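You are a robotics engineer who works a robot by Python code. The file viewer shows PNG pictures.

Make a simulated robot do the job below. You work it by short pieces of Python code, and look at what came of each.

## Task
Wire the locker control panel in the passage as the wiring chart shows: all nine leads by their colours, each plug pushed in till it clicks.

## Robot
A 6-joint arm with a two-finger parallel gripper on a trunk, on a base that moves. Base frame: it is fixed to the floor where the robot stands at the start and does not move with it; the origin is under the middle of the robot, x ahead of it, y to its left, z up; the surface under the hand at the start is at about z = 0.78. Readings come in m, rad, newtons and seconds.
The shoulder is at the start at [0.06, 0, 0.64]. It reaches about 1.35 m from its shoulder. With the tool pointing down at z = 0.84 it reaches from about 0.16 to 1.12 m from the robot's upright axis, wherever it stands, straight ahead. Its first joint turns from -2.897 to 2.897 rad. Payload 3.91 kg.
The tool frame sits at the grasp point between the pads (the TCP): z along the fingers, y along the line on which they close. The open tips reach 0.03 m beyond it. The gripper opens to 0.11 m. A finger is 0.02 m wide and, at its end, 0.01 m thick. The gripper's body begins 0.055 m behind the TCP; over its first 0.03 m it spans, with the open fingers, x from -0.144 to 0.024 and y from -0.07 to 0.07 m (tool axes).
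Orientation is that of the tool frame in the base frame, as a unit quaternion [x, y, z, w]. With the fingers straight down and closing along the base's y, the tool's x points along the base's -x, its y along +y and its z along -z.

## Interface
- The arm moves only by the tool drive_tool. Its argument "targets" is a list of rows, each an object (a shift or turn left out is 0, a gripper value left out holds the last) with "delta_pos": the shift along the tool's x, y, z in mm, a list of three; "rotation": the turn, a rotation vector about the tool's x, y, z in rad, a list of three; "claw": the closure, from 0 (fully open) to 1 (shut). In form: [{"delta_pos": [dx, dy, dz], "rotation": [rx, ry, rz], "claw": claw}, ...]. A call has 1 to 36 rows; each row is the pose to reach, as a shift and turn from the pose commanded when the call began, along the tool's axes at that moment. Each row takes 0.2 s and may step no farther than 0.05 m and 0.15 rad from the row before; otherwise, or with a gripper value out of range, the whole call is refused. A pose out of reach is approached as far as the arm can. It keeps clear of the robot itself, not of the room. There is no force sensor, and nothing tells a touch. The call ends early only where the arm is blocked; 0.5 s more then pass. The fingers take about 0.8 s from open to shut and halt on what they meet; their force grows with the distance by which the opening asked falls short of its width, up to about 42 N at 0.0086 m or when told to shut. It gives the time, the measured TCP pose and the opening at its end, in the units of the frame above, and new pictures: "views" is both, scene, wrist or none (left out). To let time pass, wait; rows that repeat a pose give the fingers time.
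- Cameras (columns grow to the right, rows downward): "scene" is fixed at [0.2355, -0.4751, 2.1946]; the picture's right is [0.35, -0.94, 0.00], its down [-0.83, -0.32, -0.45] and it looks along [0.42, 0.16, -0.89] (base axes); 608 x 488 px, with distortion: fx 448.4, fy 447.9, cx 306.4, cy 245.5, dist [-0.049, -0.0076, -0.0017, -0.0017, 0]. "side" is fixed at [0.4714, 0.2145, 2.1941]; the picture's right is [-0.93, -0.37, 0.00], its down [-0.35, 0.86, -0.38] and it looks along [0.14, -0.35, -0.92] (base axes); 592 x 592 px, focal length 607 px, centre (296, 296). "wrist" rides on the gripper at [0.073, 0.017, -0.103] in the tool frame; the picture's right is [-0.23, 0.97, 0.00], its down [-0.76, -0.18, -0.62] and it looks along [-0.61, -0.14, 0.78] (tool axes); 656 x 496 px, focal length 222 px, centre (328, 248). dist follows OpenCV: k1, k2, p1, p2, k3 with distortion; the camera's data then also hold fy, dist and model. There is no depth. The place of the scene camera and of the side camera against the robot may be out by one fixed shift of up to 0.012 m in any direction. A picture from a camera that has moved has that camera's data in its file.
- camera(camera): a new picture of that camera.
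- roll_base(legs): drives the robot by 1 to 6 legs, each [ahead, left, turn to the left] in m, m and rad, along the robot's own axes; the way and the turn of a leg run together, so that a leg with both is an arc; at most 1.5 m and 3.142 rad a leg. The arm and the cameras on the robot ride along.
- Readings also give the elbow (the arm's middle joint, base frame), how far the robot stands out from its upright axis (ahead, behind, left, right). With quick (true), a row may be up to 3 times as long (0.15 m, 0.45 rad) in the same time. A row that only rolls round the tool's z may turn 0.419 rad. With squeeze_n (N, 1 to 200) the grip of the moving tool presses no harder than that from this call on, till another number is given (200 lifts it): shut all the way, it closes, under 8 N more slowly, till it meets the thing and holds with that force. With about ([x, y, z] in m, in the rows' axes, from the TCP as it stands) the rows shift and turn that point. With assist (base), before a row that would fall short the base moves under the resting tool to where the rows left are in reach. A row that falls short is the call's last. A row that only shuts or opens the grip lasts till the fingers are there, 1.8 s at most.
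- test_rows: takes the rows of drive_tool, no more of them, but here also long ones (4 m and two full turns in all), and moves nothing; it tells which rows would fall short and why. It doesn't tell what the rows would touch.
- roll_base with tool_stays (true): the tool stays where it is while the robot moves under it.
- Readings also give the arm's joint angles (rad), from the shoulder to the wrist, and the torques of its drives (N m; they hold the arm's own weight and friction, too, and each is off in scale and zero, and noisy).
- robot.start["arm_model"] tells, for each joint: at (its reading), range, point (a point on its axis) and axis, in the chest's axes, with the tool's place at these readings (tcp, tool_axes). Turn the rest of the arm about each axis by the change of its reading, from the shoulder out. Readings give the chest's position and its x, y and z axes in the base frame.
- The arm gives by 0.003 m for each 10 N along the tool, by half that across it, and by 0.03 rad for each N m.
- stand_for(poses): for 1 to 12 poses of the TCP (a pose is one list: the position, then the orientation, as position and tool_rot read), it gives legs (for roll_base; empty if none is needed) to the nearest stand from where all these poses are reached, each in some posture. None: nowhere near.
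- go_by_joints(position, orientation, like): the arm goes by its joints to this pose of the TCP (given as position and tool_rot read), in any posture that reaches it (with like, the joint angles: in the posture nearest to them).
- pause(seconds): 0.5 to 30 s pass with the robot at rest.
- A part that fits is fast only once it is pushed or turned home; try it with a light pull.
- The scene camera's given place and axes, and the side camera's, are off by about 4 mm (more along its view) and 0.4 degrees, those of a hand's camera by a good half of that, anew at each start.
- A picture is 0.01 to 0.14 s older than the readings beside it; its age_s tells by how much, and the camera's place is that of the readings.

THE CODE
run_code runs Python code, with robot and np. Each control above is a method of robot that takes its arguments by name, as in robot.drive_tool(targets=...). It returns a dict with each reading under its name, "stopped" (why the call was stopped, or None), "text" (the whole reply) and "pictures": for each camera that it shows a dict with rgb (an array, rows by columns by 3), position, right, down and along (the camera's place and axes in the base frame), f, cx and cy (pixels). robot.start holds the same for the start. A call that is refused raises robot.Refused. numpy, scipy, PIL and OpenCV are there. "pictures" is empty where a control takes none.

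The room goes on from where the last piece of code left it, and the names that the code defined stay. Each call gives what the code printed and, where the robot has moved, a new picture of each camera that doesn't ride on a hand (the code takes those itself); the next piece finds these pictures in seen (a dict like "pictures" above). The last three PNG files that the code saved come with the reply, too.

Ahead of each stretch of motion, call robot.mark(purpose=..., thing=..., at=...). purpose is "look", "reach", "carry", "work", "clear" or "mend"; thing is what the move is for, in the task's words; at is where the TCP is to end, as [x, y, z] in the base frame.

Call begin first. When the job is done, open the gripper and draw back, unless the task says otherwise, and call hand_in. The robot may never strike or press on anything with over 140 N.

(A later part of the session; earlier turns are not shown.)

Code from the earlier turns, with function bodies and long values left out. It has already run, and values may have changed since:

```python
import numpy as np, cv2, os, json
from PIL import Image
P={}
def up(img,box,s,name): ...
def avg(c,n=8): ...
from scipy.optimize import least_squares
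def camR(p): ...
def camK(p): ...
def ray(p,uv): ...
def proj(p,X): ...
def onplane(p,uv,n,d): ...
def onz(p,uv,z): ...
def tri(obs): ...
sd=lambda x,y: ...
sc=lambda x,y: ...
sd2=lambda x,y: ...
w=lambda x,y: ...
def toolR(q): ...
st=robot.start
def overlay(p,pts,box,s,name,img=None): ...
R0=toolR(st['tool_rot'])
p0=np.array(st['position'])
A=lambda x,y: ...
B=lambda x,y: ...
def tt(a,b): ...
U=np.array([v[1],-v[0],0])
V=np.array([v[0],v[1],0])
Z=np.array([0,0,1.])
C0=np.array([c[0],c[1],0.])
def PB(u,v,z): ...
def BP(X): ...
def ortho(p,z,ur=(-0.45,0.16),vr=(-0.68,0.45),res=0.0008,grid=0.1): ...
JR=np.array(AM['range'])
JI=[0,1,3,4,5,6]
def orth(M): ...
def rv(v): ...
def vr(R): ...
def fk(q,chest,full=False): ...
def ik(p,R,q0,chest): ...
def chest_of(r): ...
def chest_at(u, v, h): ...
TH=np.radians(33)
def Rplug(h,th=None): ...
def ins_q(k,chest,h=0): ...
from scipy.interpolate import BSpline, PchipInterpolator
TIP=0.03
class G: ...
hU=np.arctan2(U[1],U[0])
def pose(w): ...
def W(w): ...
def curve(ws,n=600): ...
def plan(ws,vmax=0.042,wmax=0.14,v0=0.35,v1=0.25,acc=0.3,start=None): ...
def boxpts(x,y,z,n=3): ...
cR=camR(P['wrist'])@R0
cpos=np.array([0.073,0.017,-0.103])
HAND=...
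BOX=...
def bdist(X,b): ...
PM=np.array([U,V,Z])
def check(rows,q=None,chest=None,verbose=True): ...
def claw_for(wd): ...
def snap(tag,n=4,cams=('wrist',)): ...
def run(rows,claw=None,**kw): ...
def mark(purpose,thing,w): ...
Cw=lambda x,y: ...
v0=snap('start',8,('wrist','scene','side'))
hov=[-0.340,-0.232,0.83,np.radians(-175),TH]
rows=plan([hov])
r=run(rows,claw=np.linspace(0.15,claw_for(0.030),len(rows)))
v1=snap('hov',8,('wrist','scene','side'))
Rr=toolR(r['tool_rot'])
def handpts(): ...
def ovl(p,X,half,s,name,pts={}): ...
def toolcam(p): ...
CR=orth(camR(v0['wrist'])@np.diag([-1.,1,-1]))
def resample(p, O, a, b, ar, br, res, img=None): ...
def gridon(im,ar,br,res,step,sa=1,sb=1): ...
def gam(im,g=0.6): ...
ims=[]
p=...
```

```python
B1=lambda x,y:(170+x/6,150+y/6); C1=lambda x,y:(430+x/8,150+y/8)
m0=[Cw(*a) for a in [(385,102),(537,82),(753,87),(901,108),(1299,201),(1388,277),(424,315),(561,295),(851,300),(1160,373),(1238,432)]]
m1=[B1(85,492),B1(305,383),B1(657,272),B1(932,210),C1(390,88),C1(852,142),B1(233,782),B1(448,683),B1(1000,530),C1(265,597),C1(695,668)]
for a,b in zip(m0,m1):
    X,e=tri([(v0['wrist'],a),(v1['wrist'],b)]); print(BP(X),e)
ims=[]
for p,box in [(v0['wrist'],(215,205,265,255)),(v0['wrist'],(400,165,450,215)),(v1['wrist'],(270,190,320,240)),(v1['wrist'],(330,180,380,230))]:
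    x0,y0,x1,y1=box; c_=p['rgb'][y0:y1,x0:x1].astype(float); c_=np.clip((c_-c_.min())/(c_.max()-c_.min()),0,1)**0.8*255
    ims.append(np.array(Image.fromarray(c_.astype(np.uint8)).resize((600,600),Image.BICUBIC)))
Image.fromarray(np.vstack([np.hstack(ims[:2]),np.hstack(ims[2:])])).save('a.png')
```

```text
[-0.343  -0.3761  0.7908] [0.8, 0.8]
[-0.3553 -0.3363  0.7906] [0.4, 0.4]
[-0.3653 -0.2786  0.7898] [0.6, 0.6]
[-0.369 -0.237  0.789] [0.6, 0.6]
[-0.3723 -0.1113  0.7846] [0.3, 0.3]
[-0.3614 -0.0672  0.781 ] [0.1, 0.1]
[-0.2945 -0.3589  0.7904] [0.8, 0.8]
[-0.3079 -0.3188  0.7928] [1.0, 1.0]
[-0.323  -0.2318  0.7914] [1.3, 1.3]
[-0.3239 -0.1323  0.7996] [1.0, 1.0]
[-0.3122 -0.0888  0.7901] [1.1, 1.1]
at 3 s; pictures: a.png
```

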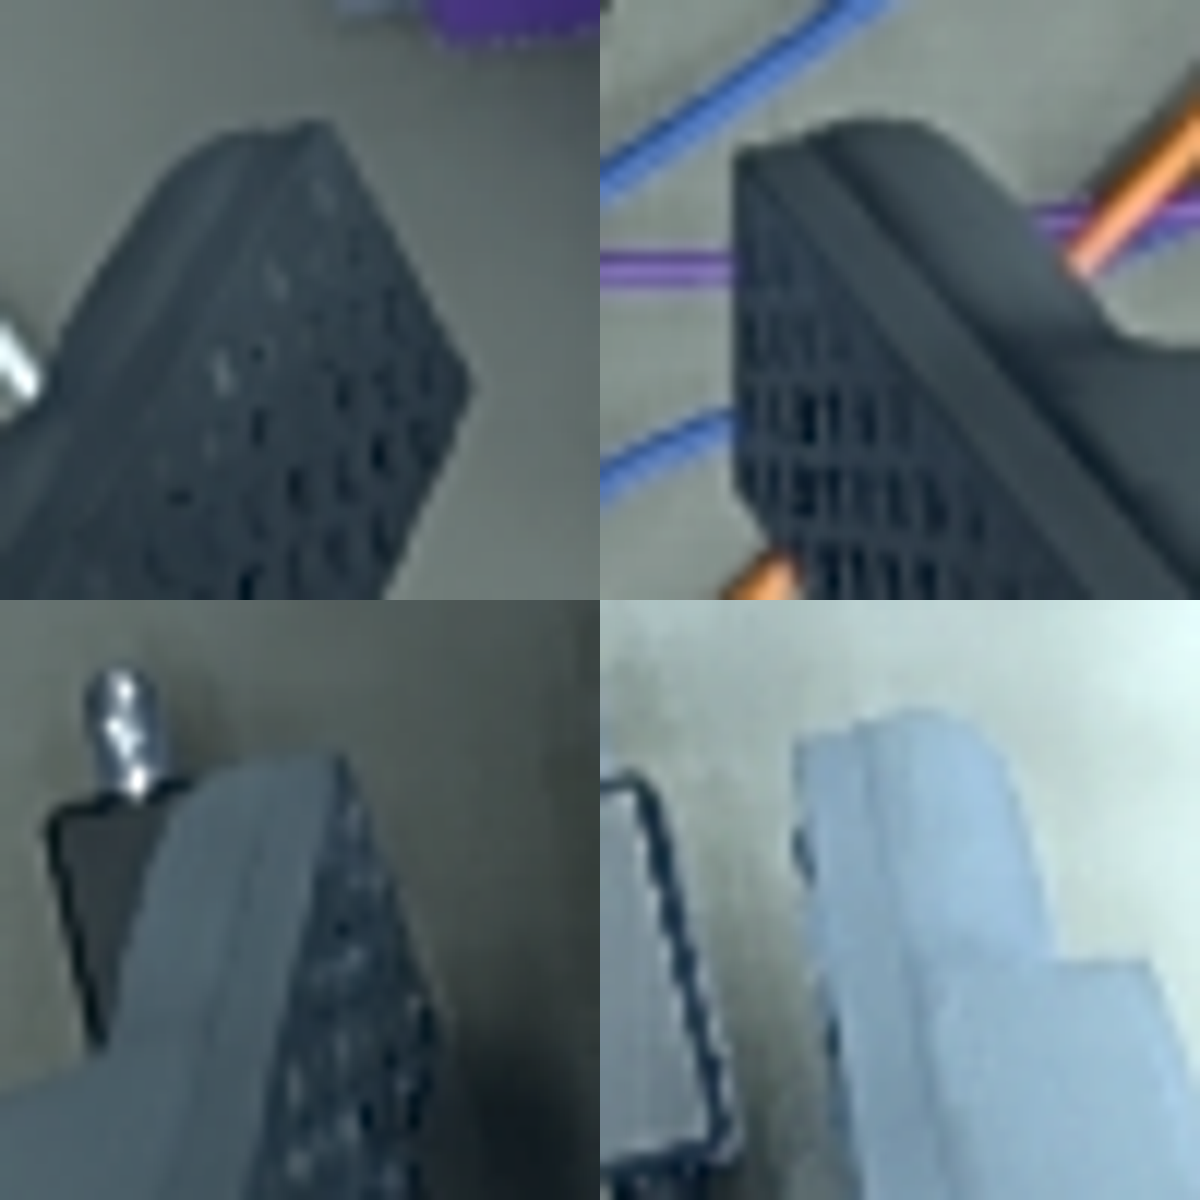

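```python
FP=[((215+328/12,205+118/12),1,-1,0.1099),((215+477/12,205+385/12),-1,-1,0.1099),((400+132/12,165+155/12),1,1,0.1099),((400+132/12,165+487/12),-1,1,0.1099),
((270+342/12,190+153/12),1,-1,0.0298),((270+445/12,190+420/12),-1,-1,0.0298),((330+193/12,180+142/12),1,1,0.0298)]
F=221.6
def pj(cp,cr,X):
    c=(np.atleast_2d(X)-cp)@cr.T; return c[:,:2]/c[:,2:]*F+[328,248]
def toolpose(p):  # tool pose implied by the picture's camera data
    Rt=orth(camR(p)).T@CR; return np.array(p['position'])-Rt@cpos,Rt
def fingres(cp,cr,a,e,tz):
    return np.concatenate([pj(cp,cr,[sx*a,sy*(wd/2+e),tz])[0]-uv for uv,sx,sy,wd in FP])
def res(x):
    cp=cpos+x[:3]; cr=CR@rv(x[3:6]).T; a,e,tz=x[6:9]; out=[x[:3]/0.0025,x[3:6]/0.004,[(a-0.01)/0.0005,e/0.0005,(tz-0.03)/0.0007],fingres(cp,cr,a,e,tz)/0.3]
    X=x[22:].reshape(-1,3); zc=x[21]
    for i,(p,m) in enumerate([(v0['wrist'],m0),(v1['wrist'],m1)]):
        t,Rt=toolpose(p); d=x[9+6*i:15+6*i]; t=t+d[:3]; Rt=rv(d[3:])@Rt
        out+= [d[:3]/0.0006,d[3:]/0.001,((pj(t+Rt@cp,cr@Rt.T,X)-np.array(m))/0.5).ravel()]
    out.append((X[:,2]-zc)/0.0007)
    return np.concatenate(out)
X0=np.array([tri([(v0['wrist'],a),(v1['wrist'],b)])[0] for a,b in zip(m0,m1)])
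sol=least_squares(res,np.r_[np.zeros(6),0.01,0,0.03,np.zeros(12),0.788,X0.ravel()],x_scale=1e-3,loss='soft_l1')
x=sol.x; sd_=np.sqrt(np.diag(np.linalg.inv(sol.jac.T@sol.jac)))
print(sol.cost,x[:9]*1000,sd_[:9]*1000,'zc',x[21],sd_[21]); print(x[9:21]*1000); print(sol.fun[9:23].round(1))
print(np.array([BP(X) for X in x[22:].reshape(-1,3)]))
G.cp=cpos+x[:3]; G.cr=CR@rv(x[3:6]).T
def cal(p):
    t,Rt=toolpose(p); q=dict(p); q['position']=t+Rt@G.cp; q['right'],q['down'],q['along']=G.cr@Rt.T; return q
for v in (v0,v1):
    t,Rt=toolpose(v['wrist']); print(PM@(t-v['wrist']['cmd'][0])*1000, PM@(t-v['wrist']['r']['position'])*1000)
pc=cal(v1['wrist'])
for uv in [(902,287),(983,265),(1028,452),(945,473)]: print(BP(onz(pc,B1(*uv),x[21]+0.005)))
```

```text
15.839359326661997 [-2.8138  1.5548  1.1156  2.0648 -1.2721  2.9185  9.5664  0.8555 30.153 ] [0.6093 0.4539 0.7883 2.4975 3.71   2.0369 0.1132 0.1722 0.6742] zc 0.7901059874766736 0.0018350076986400226
[ 0.1705 -0.3413 -0.1967 -0.2998 -0.0188  0.1285 -0.1705  0.3413  0.1967 -0.0122  0.0345 -0.1712]
[ 0.5 -0.3 -0.6 -0.2 -0.1 -0.1  0.2 -0.2  0.4 -1.  -0.2  4.9 -0.1  0.8]
[[-0.3409 -0.374   0.79  ]
 [-0.353  -0.3342  0.79  ]
 [-0.3628 -0.2767  0.79  ]
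 [-0.3662 -0.2355  0.79  ]
 [-0.3685 -0.1143  0.7901]
 [-0.3575 -0.0745  0.7902]
 [-0.2926 -0.357   0.7899]
 [-0.3056 -0.3176  0.7904]
 [-0.3206 -0.2303  0.7902]
 [-0.3208 -0.1278  0.7903]
 [-0.3097 -0.0891  0.7902]]
[-0.0849  1.1674  1.6   ] [-0.0849  1.1674  1.6   ]
[-1.4693 -0.2881  2.2789] [-0.2368 -1.9626  0.639 ]
[-0.3551 -0.2403  0.7951]
[-0.3567 -0.2287  0.7951]
[-0.3305 -0.2252  0.7951]
[-0.3289 -0.2371  0.7951]
at 3 s; pictures: none, as the robot has not moved
```

```python
def off(p): return PM@(toolpose(p)[0]-p['cmd'][0])
def hv(h): return np.array([np.cos(h),np.sin(h),0])
hd=np.radians(-172.8); front=np.array([-0.3559,-0.2345,0.790])
g=front-0.015*hv(hd); o=off(v1['wrist'])
wg=np.r_[g+[0,0,0.014]-o,hd,TH]
rows=plan([wg],vmax=0.025); check(rows); r=run(rows,claw=claw_for(0.026))
v2=snap('low',8,('wrist','scene','side')); print(off(v2['wrist'])*1000)
up(gam(v2['wrist']['rgb'],0.8),(140,130,420,300),5,'b.png')
up(gam(v2['wrist']['rgb'],0.8),(440,120,620,280),7,'c.png')
print(ovl(v2['side'],G.p+G.R@[-0.04,0,-0.06],80,7,'a.png',handpts()))
```

```text
3 rows; q end [ 30.   3. 116.  -7.  93. -12.] margin [133.  87.  31. 157.  20. 160.] min|q6| 93.0 {('copper', 'table'): 34}
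t 4.0 err mm [-2.4  0.4  0.6] mrad [-3.  4.  1.] width 0.026 q [ 30.   3. 116.  -7.  93. -12.]
[-1.2088  1.2457  1.9106]
(276, 246, 436, 406)
at 4 s; pictures: scene, side, b.png, c.png, a.png
```

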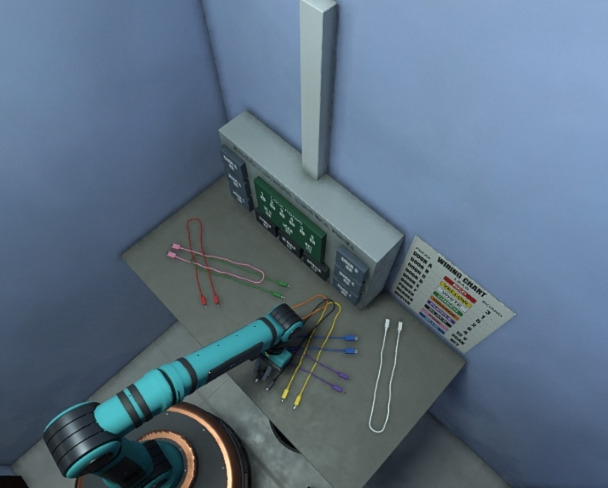

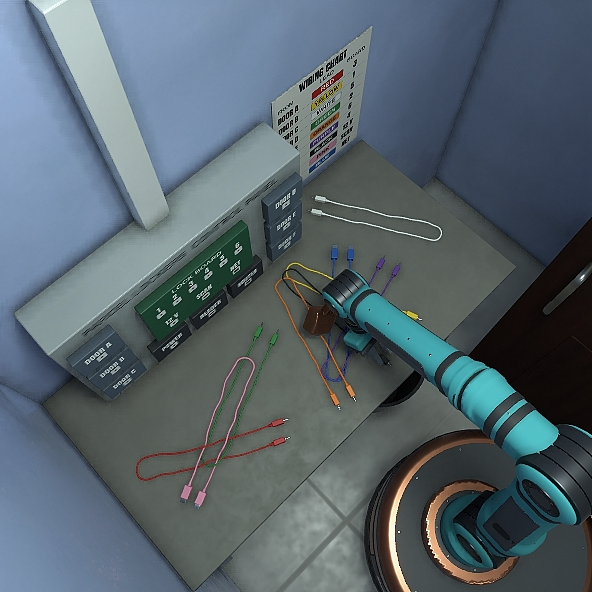

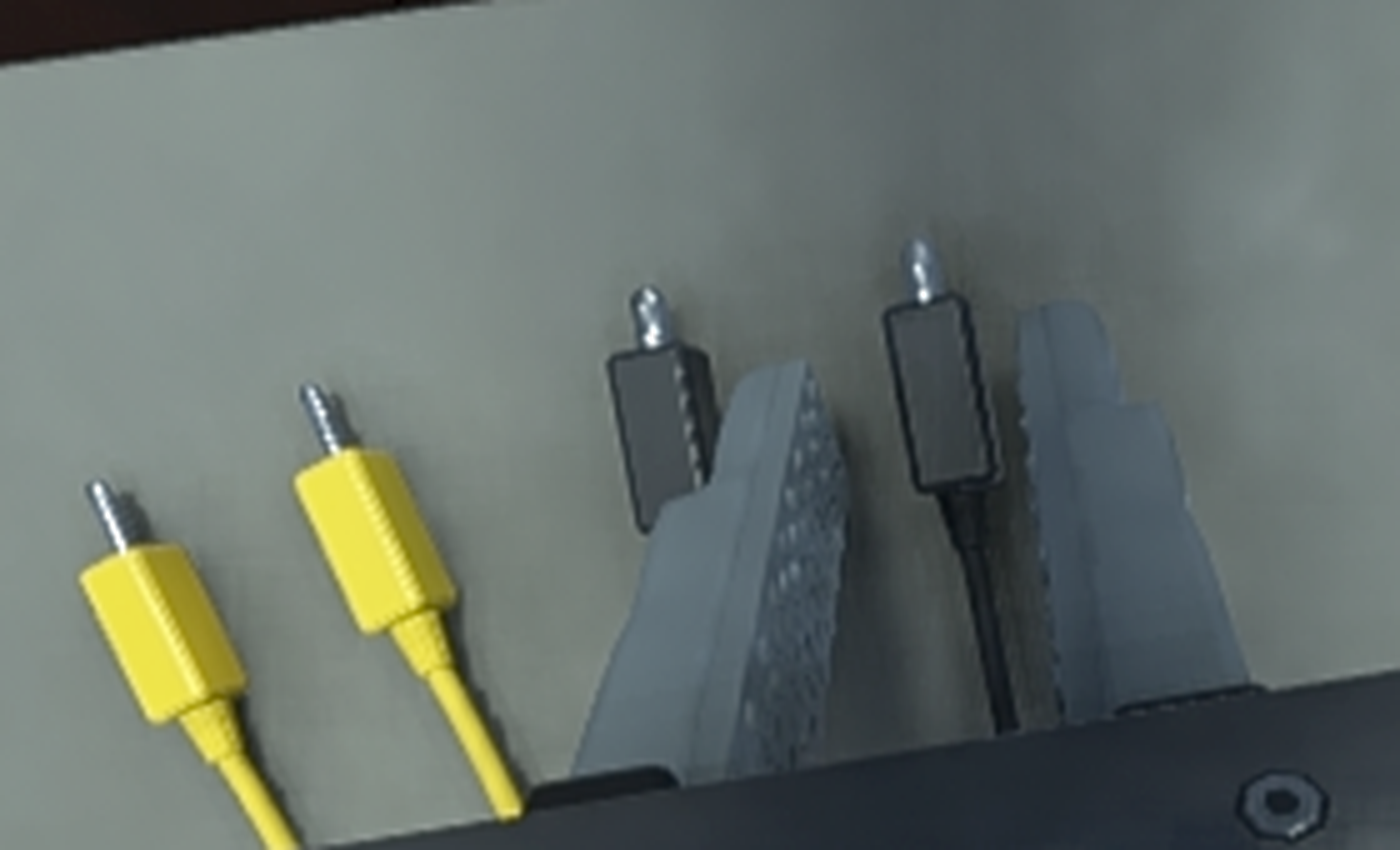

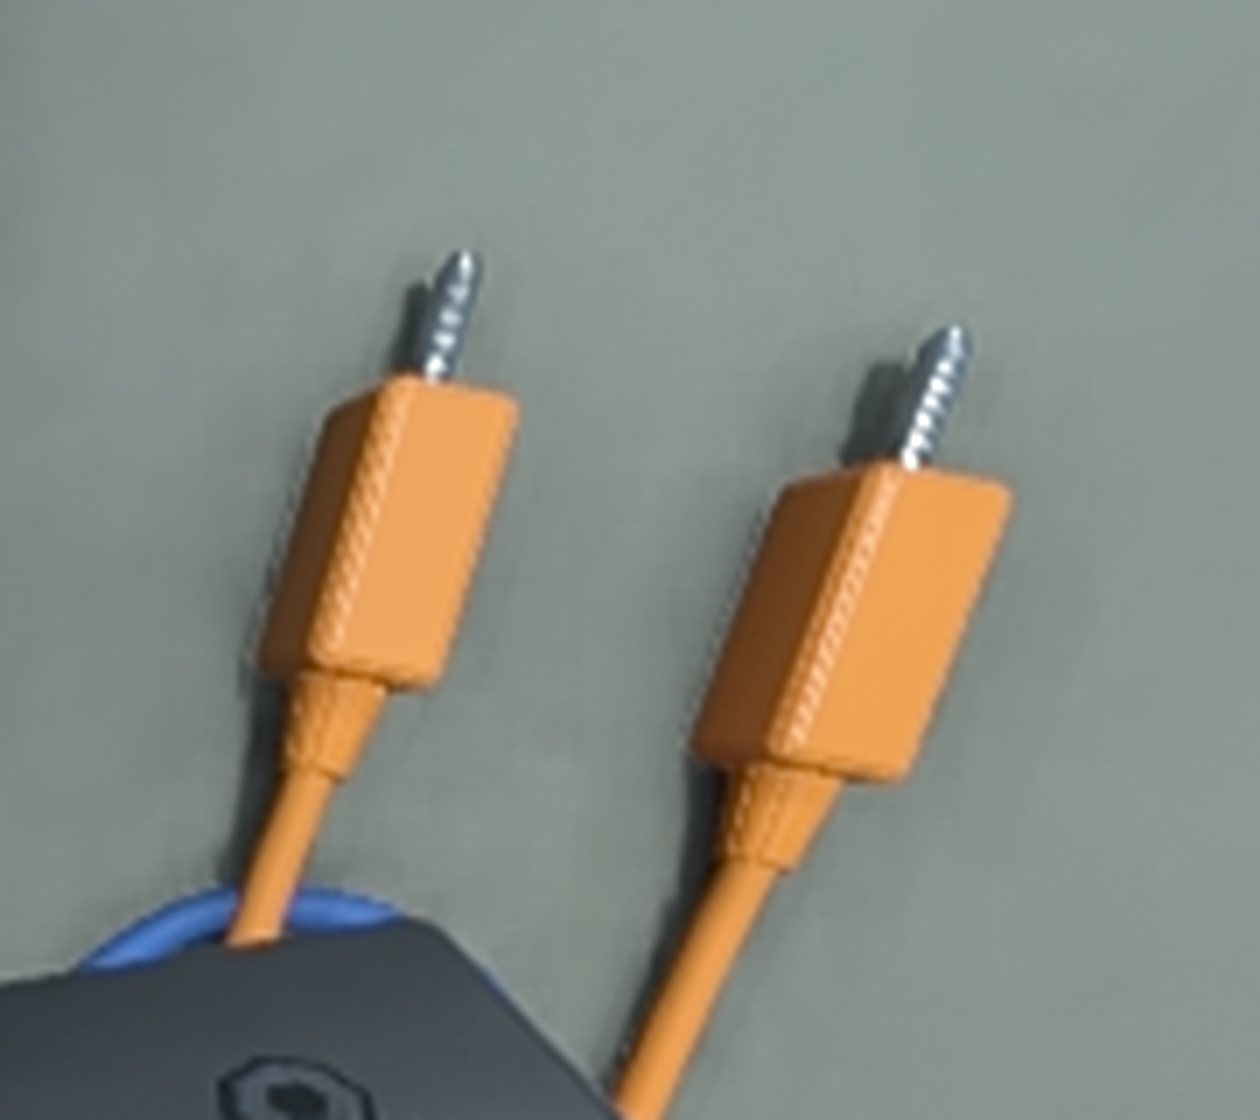

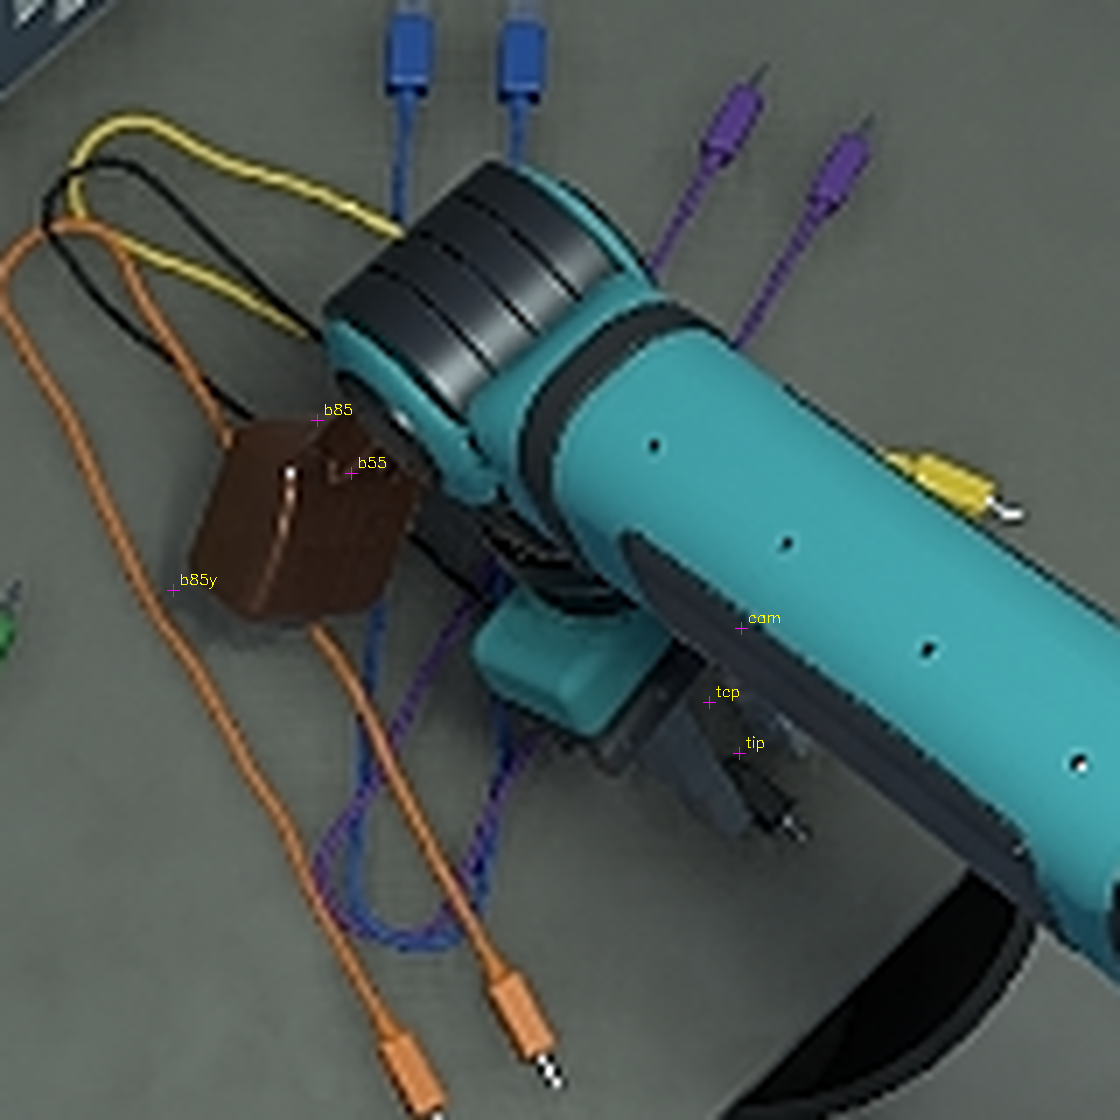

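```python
B2=lambda x,y:(140+x/5,130+y/5); C2=lambda x,y:(440+x/7,120+y/7)
m2=[B2(93,478),B2(306,381),B2(646,286),B2(915,238),C2(467,250),C2(958,324),B2(228,760),B2(438,672),B2(970,548),C2(313,775),C2(757,866)]
def ba(mode,sp=0.0007):
    VV=[(v0['wrist'],m0),(v1['wrist'],m1),(v2['wrist'],m2)]; n=len(VV)
    def res(x):
        cp=cpos+x[:3]; cr=CR@rv(x[3:6]).T; a,e,tz=x[6:9]; out=[x[:3]/0.0025,x[3:6]/0.004,[(a-0.01)/0.0005,e/0.0005,(tz-0.03)/0.0007],fingres(cp,cr,a,e,tz)/0.3]
        X=x[10+6*n:].reshape(-1,3); zc=x[9]
        for i,(p,m) in enumerate(VV):
            t,Rt=toolpose(p) if mode=='cam' else p['cmd']; d=x[10+6*i:16+6*i]; t=t+d[:3]; Rt=rv(d[3:])@Rt
            out+= [d[:3]/sp,d[3:]/0.002,((pj(t+Rt@cp,cr@Rt.T,X)-np.array(m))/0.5).ravel()]
        out.append((X[:,2]-zc)/0.0007)
        return np.concatenate(out)
    sol=least_squares(res,np.r_[np.zeros(6),0.01,0,0.03,0.788,np.zeros(6*n),X0.ravel()],x_scale=1e-3,loss='soft_l1')
    x=sol.x; sd_=np.sqrt(np.diag(np.linalg.inv(sol.jac.T@sol.jac)))
    print(mode,round(sol.cost,1),x[:9]*1000,'zc',x[9],sd_[9]); print((x[10:10+6*n]*1000).reshape(-1,6).round(2)); return x
xa=ba('cam');xb=ba('cmd')
pc=cal(v2['wrist'])
for uv in [(882,312),(962,293),(1003,478),(918,495)]: print(BP(onz(pc,B2(*uv),0.795)))
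t,Rt=toolpose(v2['wrist']); print('tip',BP(t+Rt[:,2]*TIP))
```

```text
cam 19.1 [-2.7258  1.462   1.0758  1.4362 -1.9356  2.8592  9.5682  0.8543 30.0807] zc 0.7880907908396578 0.0016578052124954048
[[ 0.21 -0.19 -0.03 -0.31 -0.11 -0.11]
 [ 0.41  1.4  -0.18  0.49 -0.34 -0.58]
 [-0.92 -0.56  0.2  -0.89  0.39  0.52]]
cmd 19.6 [-2.5229  1.5565  1.5208  1.9704 -3.995   3.2877  9.5665  0.8218 30.2532] zc 0.785270584397487 0.0016569785196729864
[[ 0.8  -0.35 -0.02 -0.57 -0.72  0.12]
 [-0.09  0.75  0.05  0.84 -0.14 -1.88]
 [-0.56 -0.2  -0.02 -1.44  0.48  0.87]]
[-0.3543 -0.2379  0.795 ]
[-0.3559 -0.2264  0.795 ]
[-0.3299 -0.2223  0.795 ]
[-0.3283 -0.2346  0.795 ]
tip [-0.3408 -0.2311  0.8036]
at 4 s; pictures: none, as the robot has not moved
```

```python
G.cp=cpos+(xa[:3]+xb[:3])/2; G.cr=CR@rv((xa[3:6]+xb[3:6])/2).T
wg=G.w.copy(); wg[0]+=0.0006; wg[1]+=0.001; wg[2]=0.7868; wg[3]=np.radians(-172.3)
rows=plan([wg],vmax=0.015); check(rows)
r=run(np.vstack([rows,[wg]]),claw=[G.claw]*len(rows)+[1.0])
v3=snap('grip',8); print(off(v3)*1000); print(r['text'])
up(gam(v3['rgb'],0.8),(130,130,410,300),5,'b.png')
up(gam(v3['rgb'],0.8),(460,120,640,280),7,'c.png')
```

```text
3 rows; q end [ 30.   4. 117.  -7.  91. -12.] margin [134.  88.  30. 157.  23. 160.] min|q6| 91.0 {('copper', 'table'): 19}
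t 5.3 err mm [-2.9  1.5  0.4] mrad [ 5.  1. -1.] width 0.0119 q [ 30.   4. 117.  -7.  91. -12.]
[-2.258   0.9857  1.7636]
t: 5.3
position: [0.455, -0.2576, 0.8124]
tool_rot: [0.137, 0.949, 0.043, -0.281]
width: 0.0119
joint angles: [0.525, 0.065, 0.0, 2.047, -0.126, 1.592, -0.206]
joint torques: [-1.42, -27.98, -1.63, -21.31, 0.26, 0.62, 0.01]
elbow: [0.1343, -0.0413, 1.2297]
joints allow a turn about the tool's z of: [3.142, -2.793]
robot x, y, heading: [-0.0015, -0.0028, 0.001]
stands out: [0.647, 0.305, 0.305, 0.354]
chest position: [0.0625, -0.0008, 0.6386]
chest axes: [[1.0, 0.0, -0.0028], [0.0, 1.0, 0.0011], [0.0028, -0.0011, 1.0]]
at 5 s; pictures: scene, side, b.png, c.png
```

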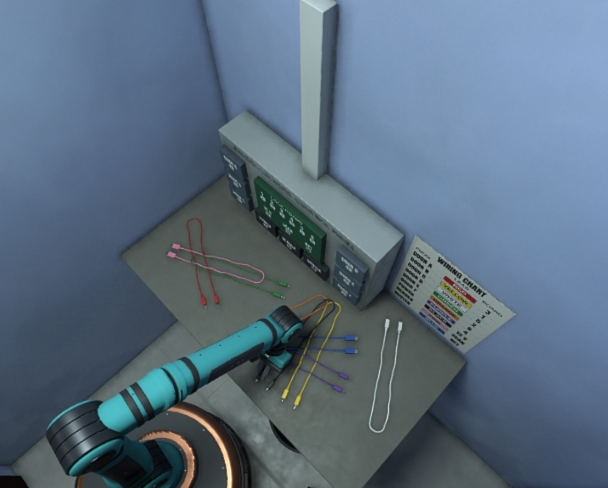

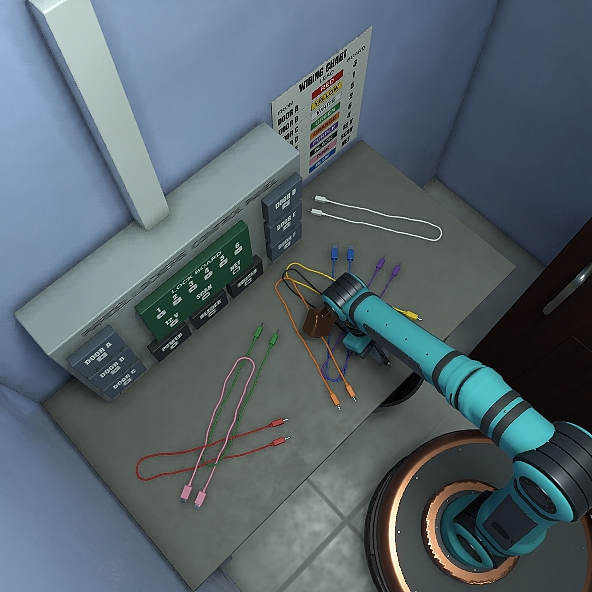

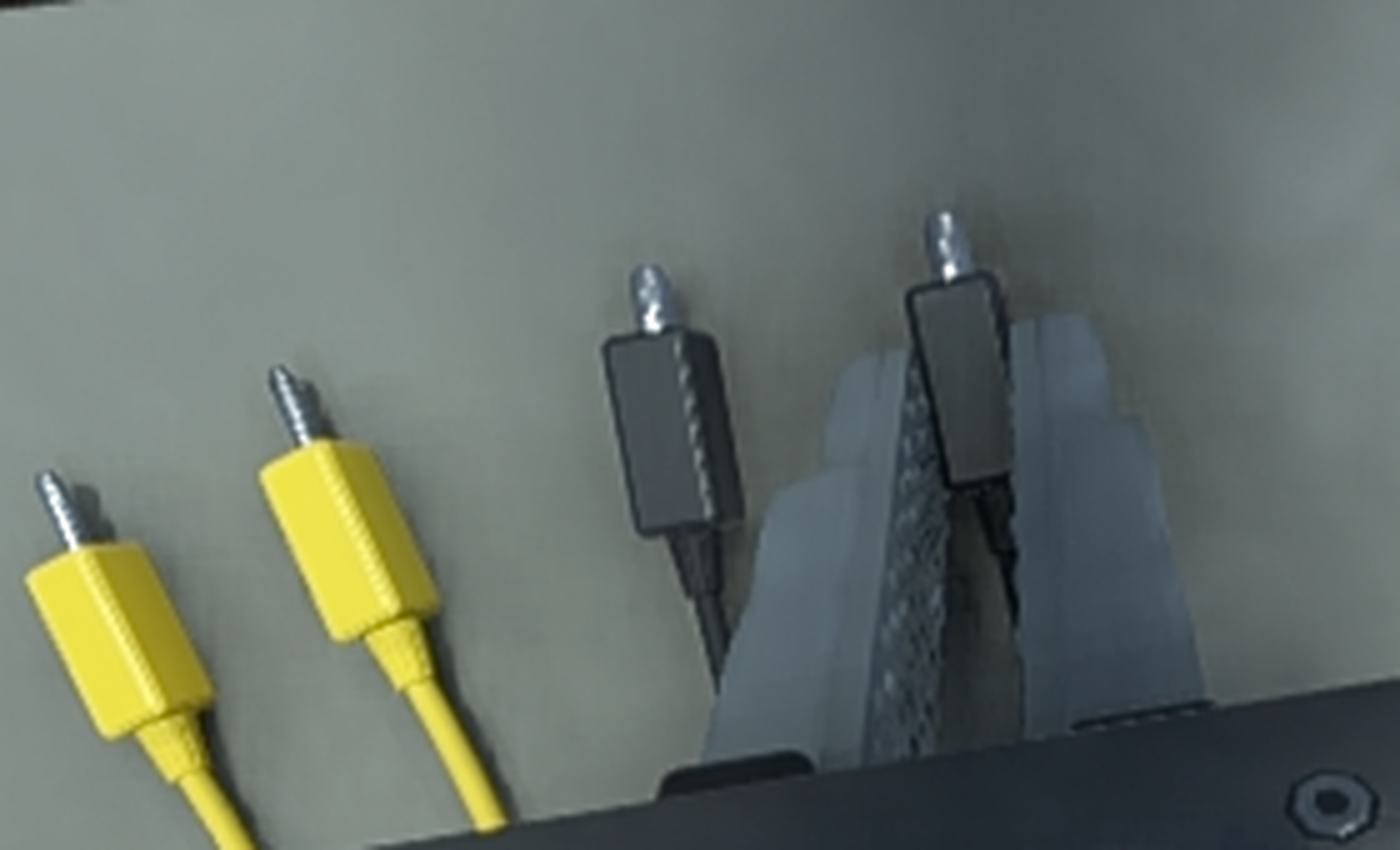

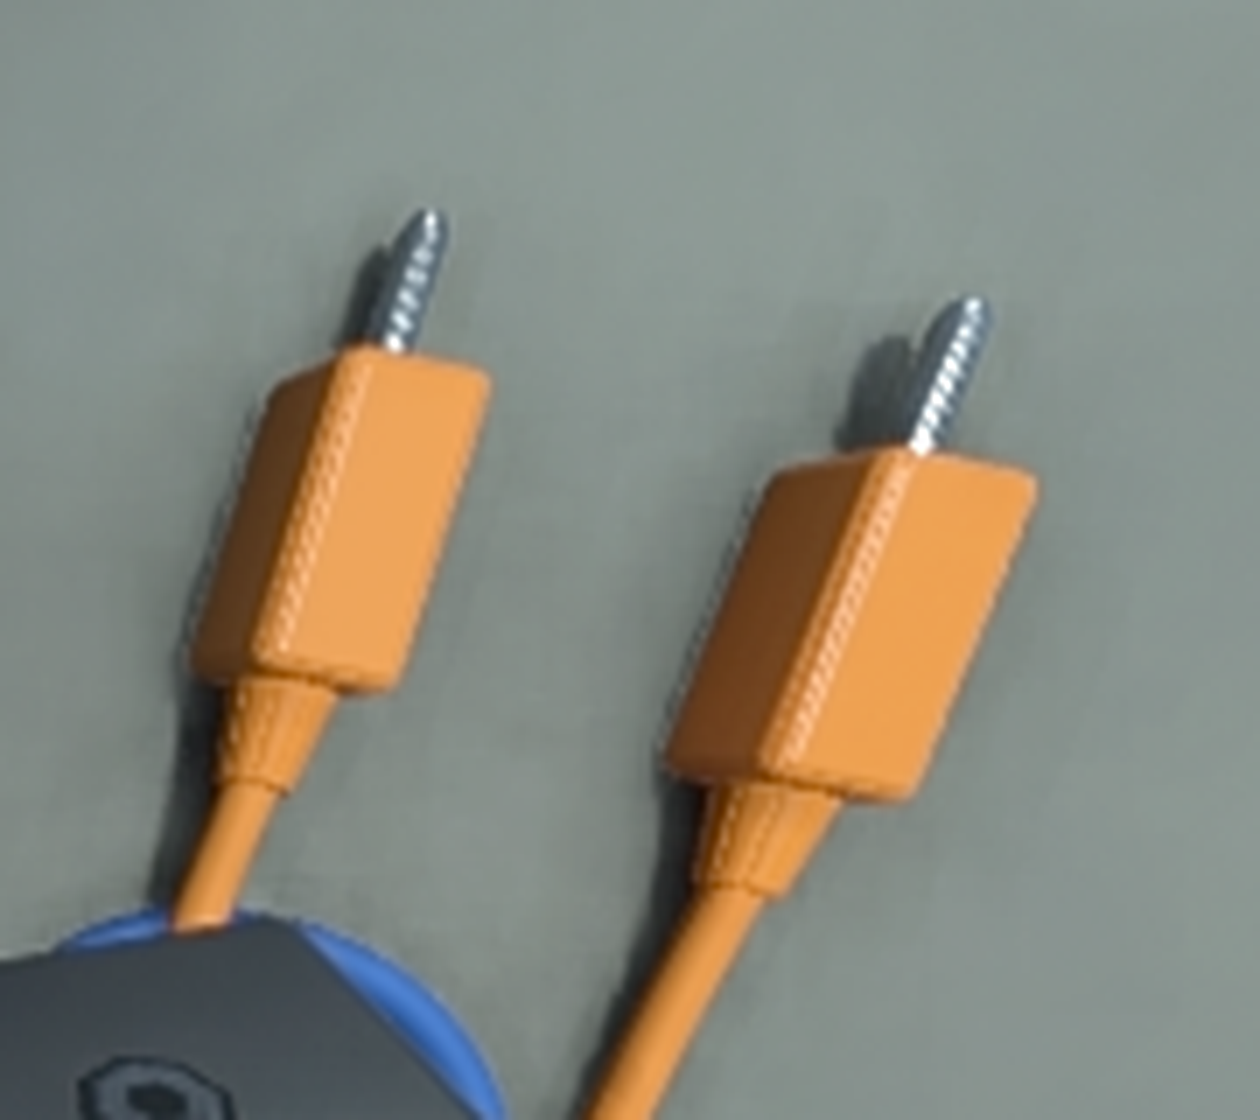

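```python
rad=np.radians
G.wgrip=G.w.copy()
ws=[[-0.338,-0.229,0.85,rad(-170),TH],[-0.29,-0.19,0.92,rad(-125),rad(38)],[-0.25,-0.15,0.94,rad(-85),rad(44)]]
rows=plan(ws,v1=0.5); check(rows)
mark('carry','black lead, first plug to POWER',[-0.015,0.116,0.857,0,TH])
r=run(rows)
v4=snap('lift',4,('wrist','scene','side')); print(off(v4['wrist'])*1000)
up(v4['wrist']['rgb'],(0,0,656,496),2,'w.png')
Image.fromarray(ortho(v4['side'],0.783)).save('a.png')
```

```text
14 rows; q end [  7.  -3. 111. -43.  86. -69.] margin [134.  81.  31. 121.  15. 103.] min|q6| 86.0 {('copper', 'table'): 33}
t 9.2 err mm [-1.3  1.9  2.1] mrad [ 3.  2. -5.] width 0.0119 q [  6.  -3. 111. -43.  86. -69.]
[-1.1332  1.7058  4.7746]
at 9 s; pictures: scene, side, w.png, a.png
```

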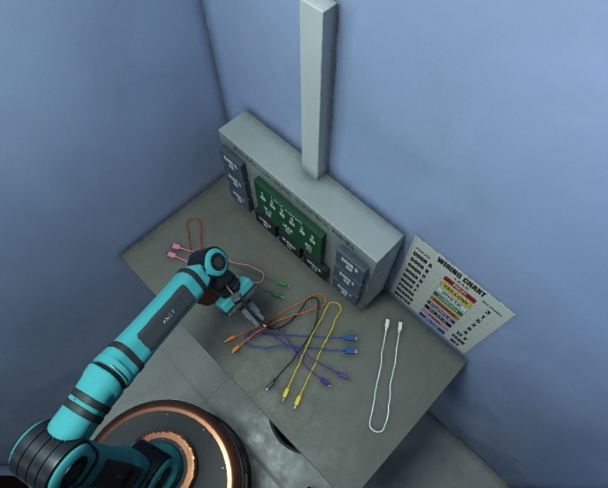

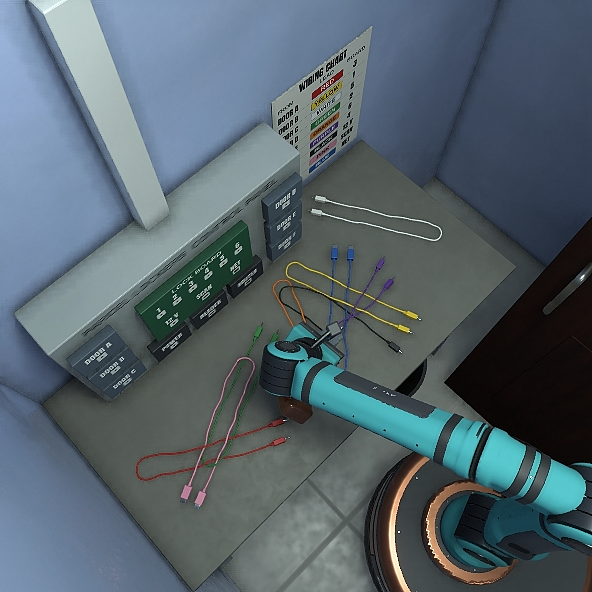

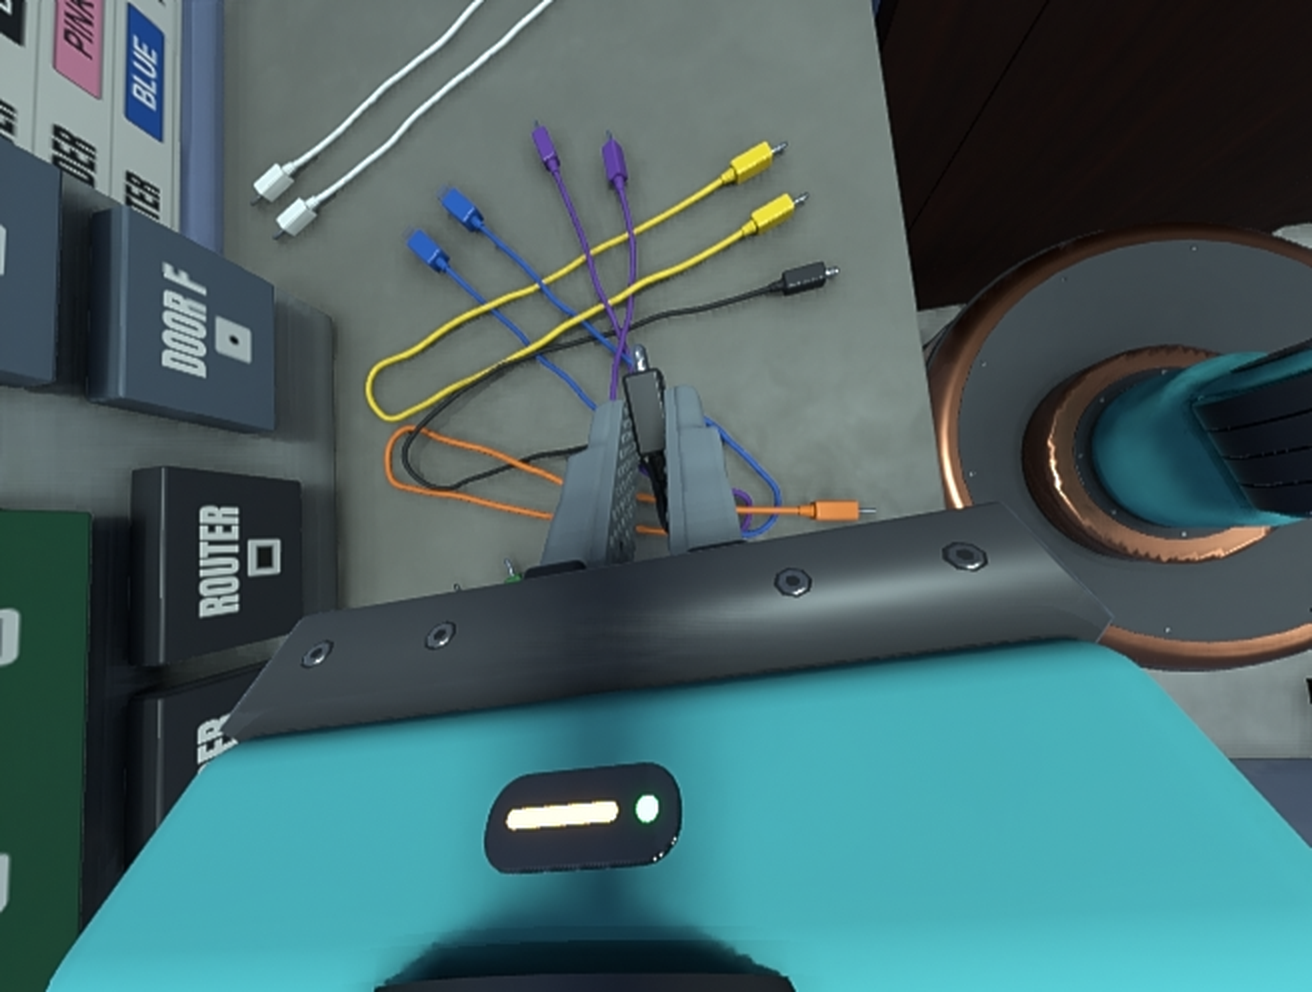

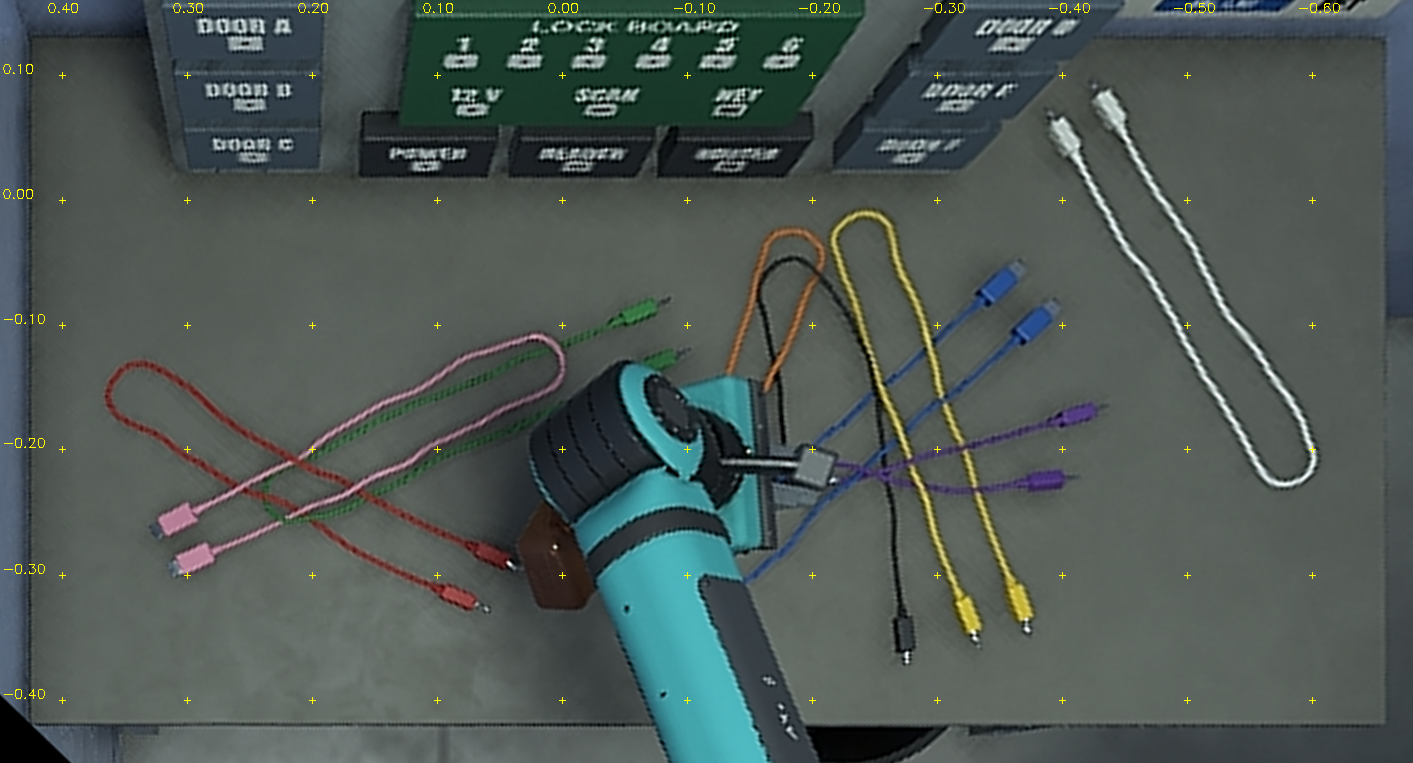

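```python
up(gam(v4['scene']['rgb'],0.7),(210,280,370,420),8,'a.png')
up(gam(v4['wrist']['rgb'],0.8),(170,50,450,290),5,'b.png')
up(gam(v1['side']['rgb'],0.7),(265,235,435,420),7,'c.png')
```

```text
at 9 s; pictures: a.png, b.png, c.png
```

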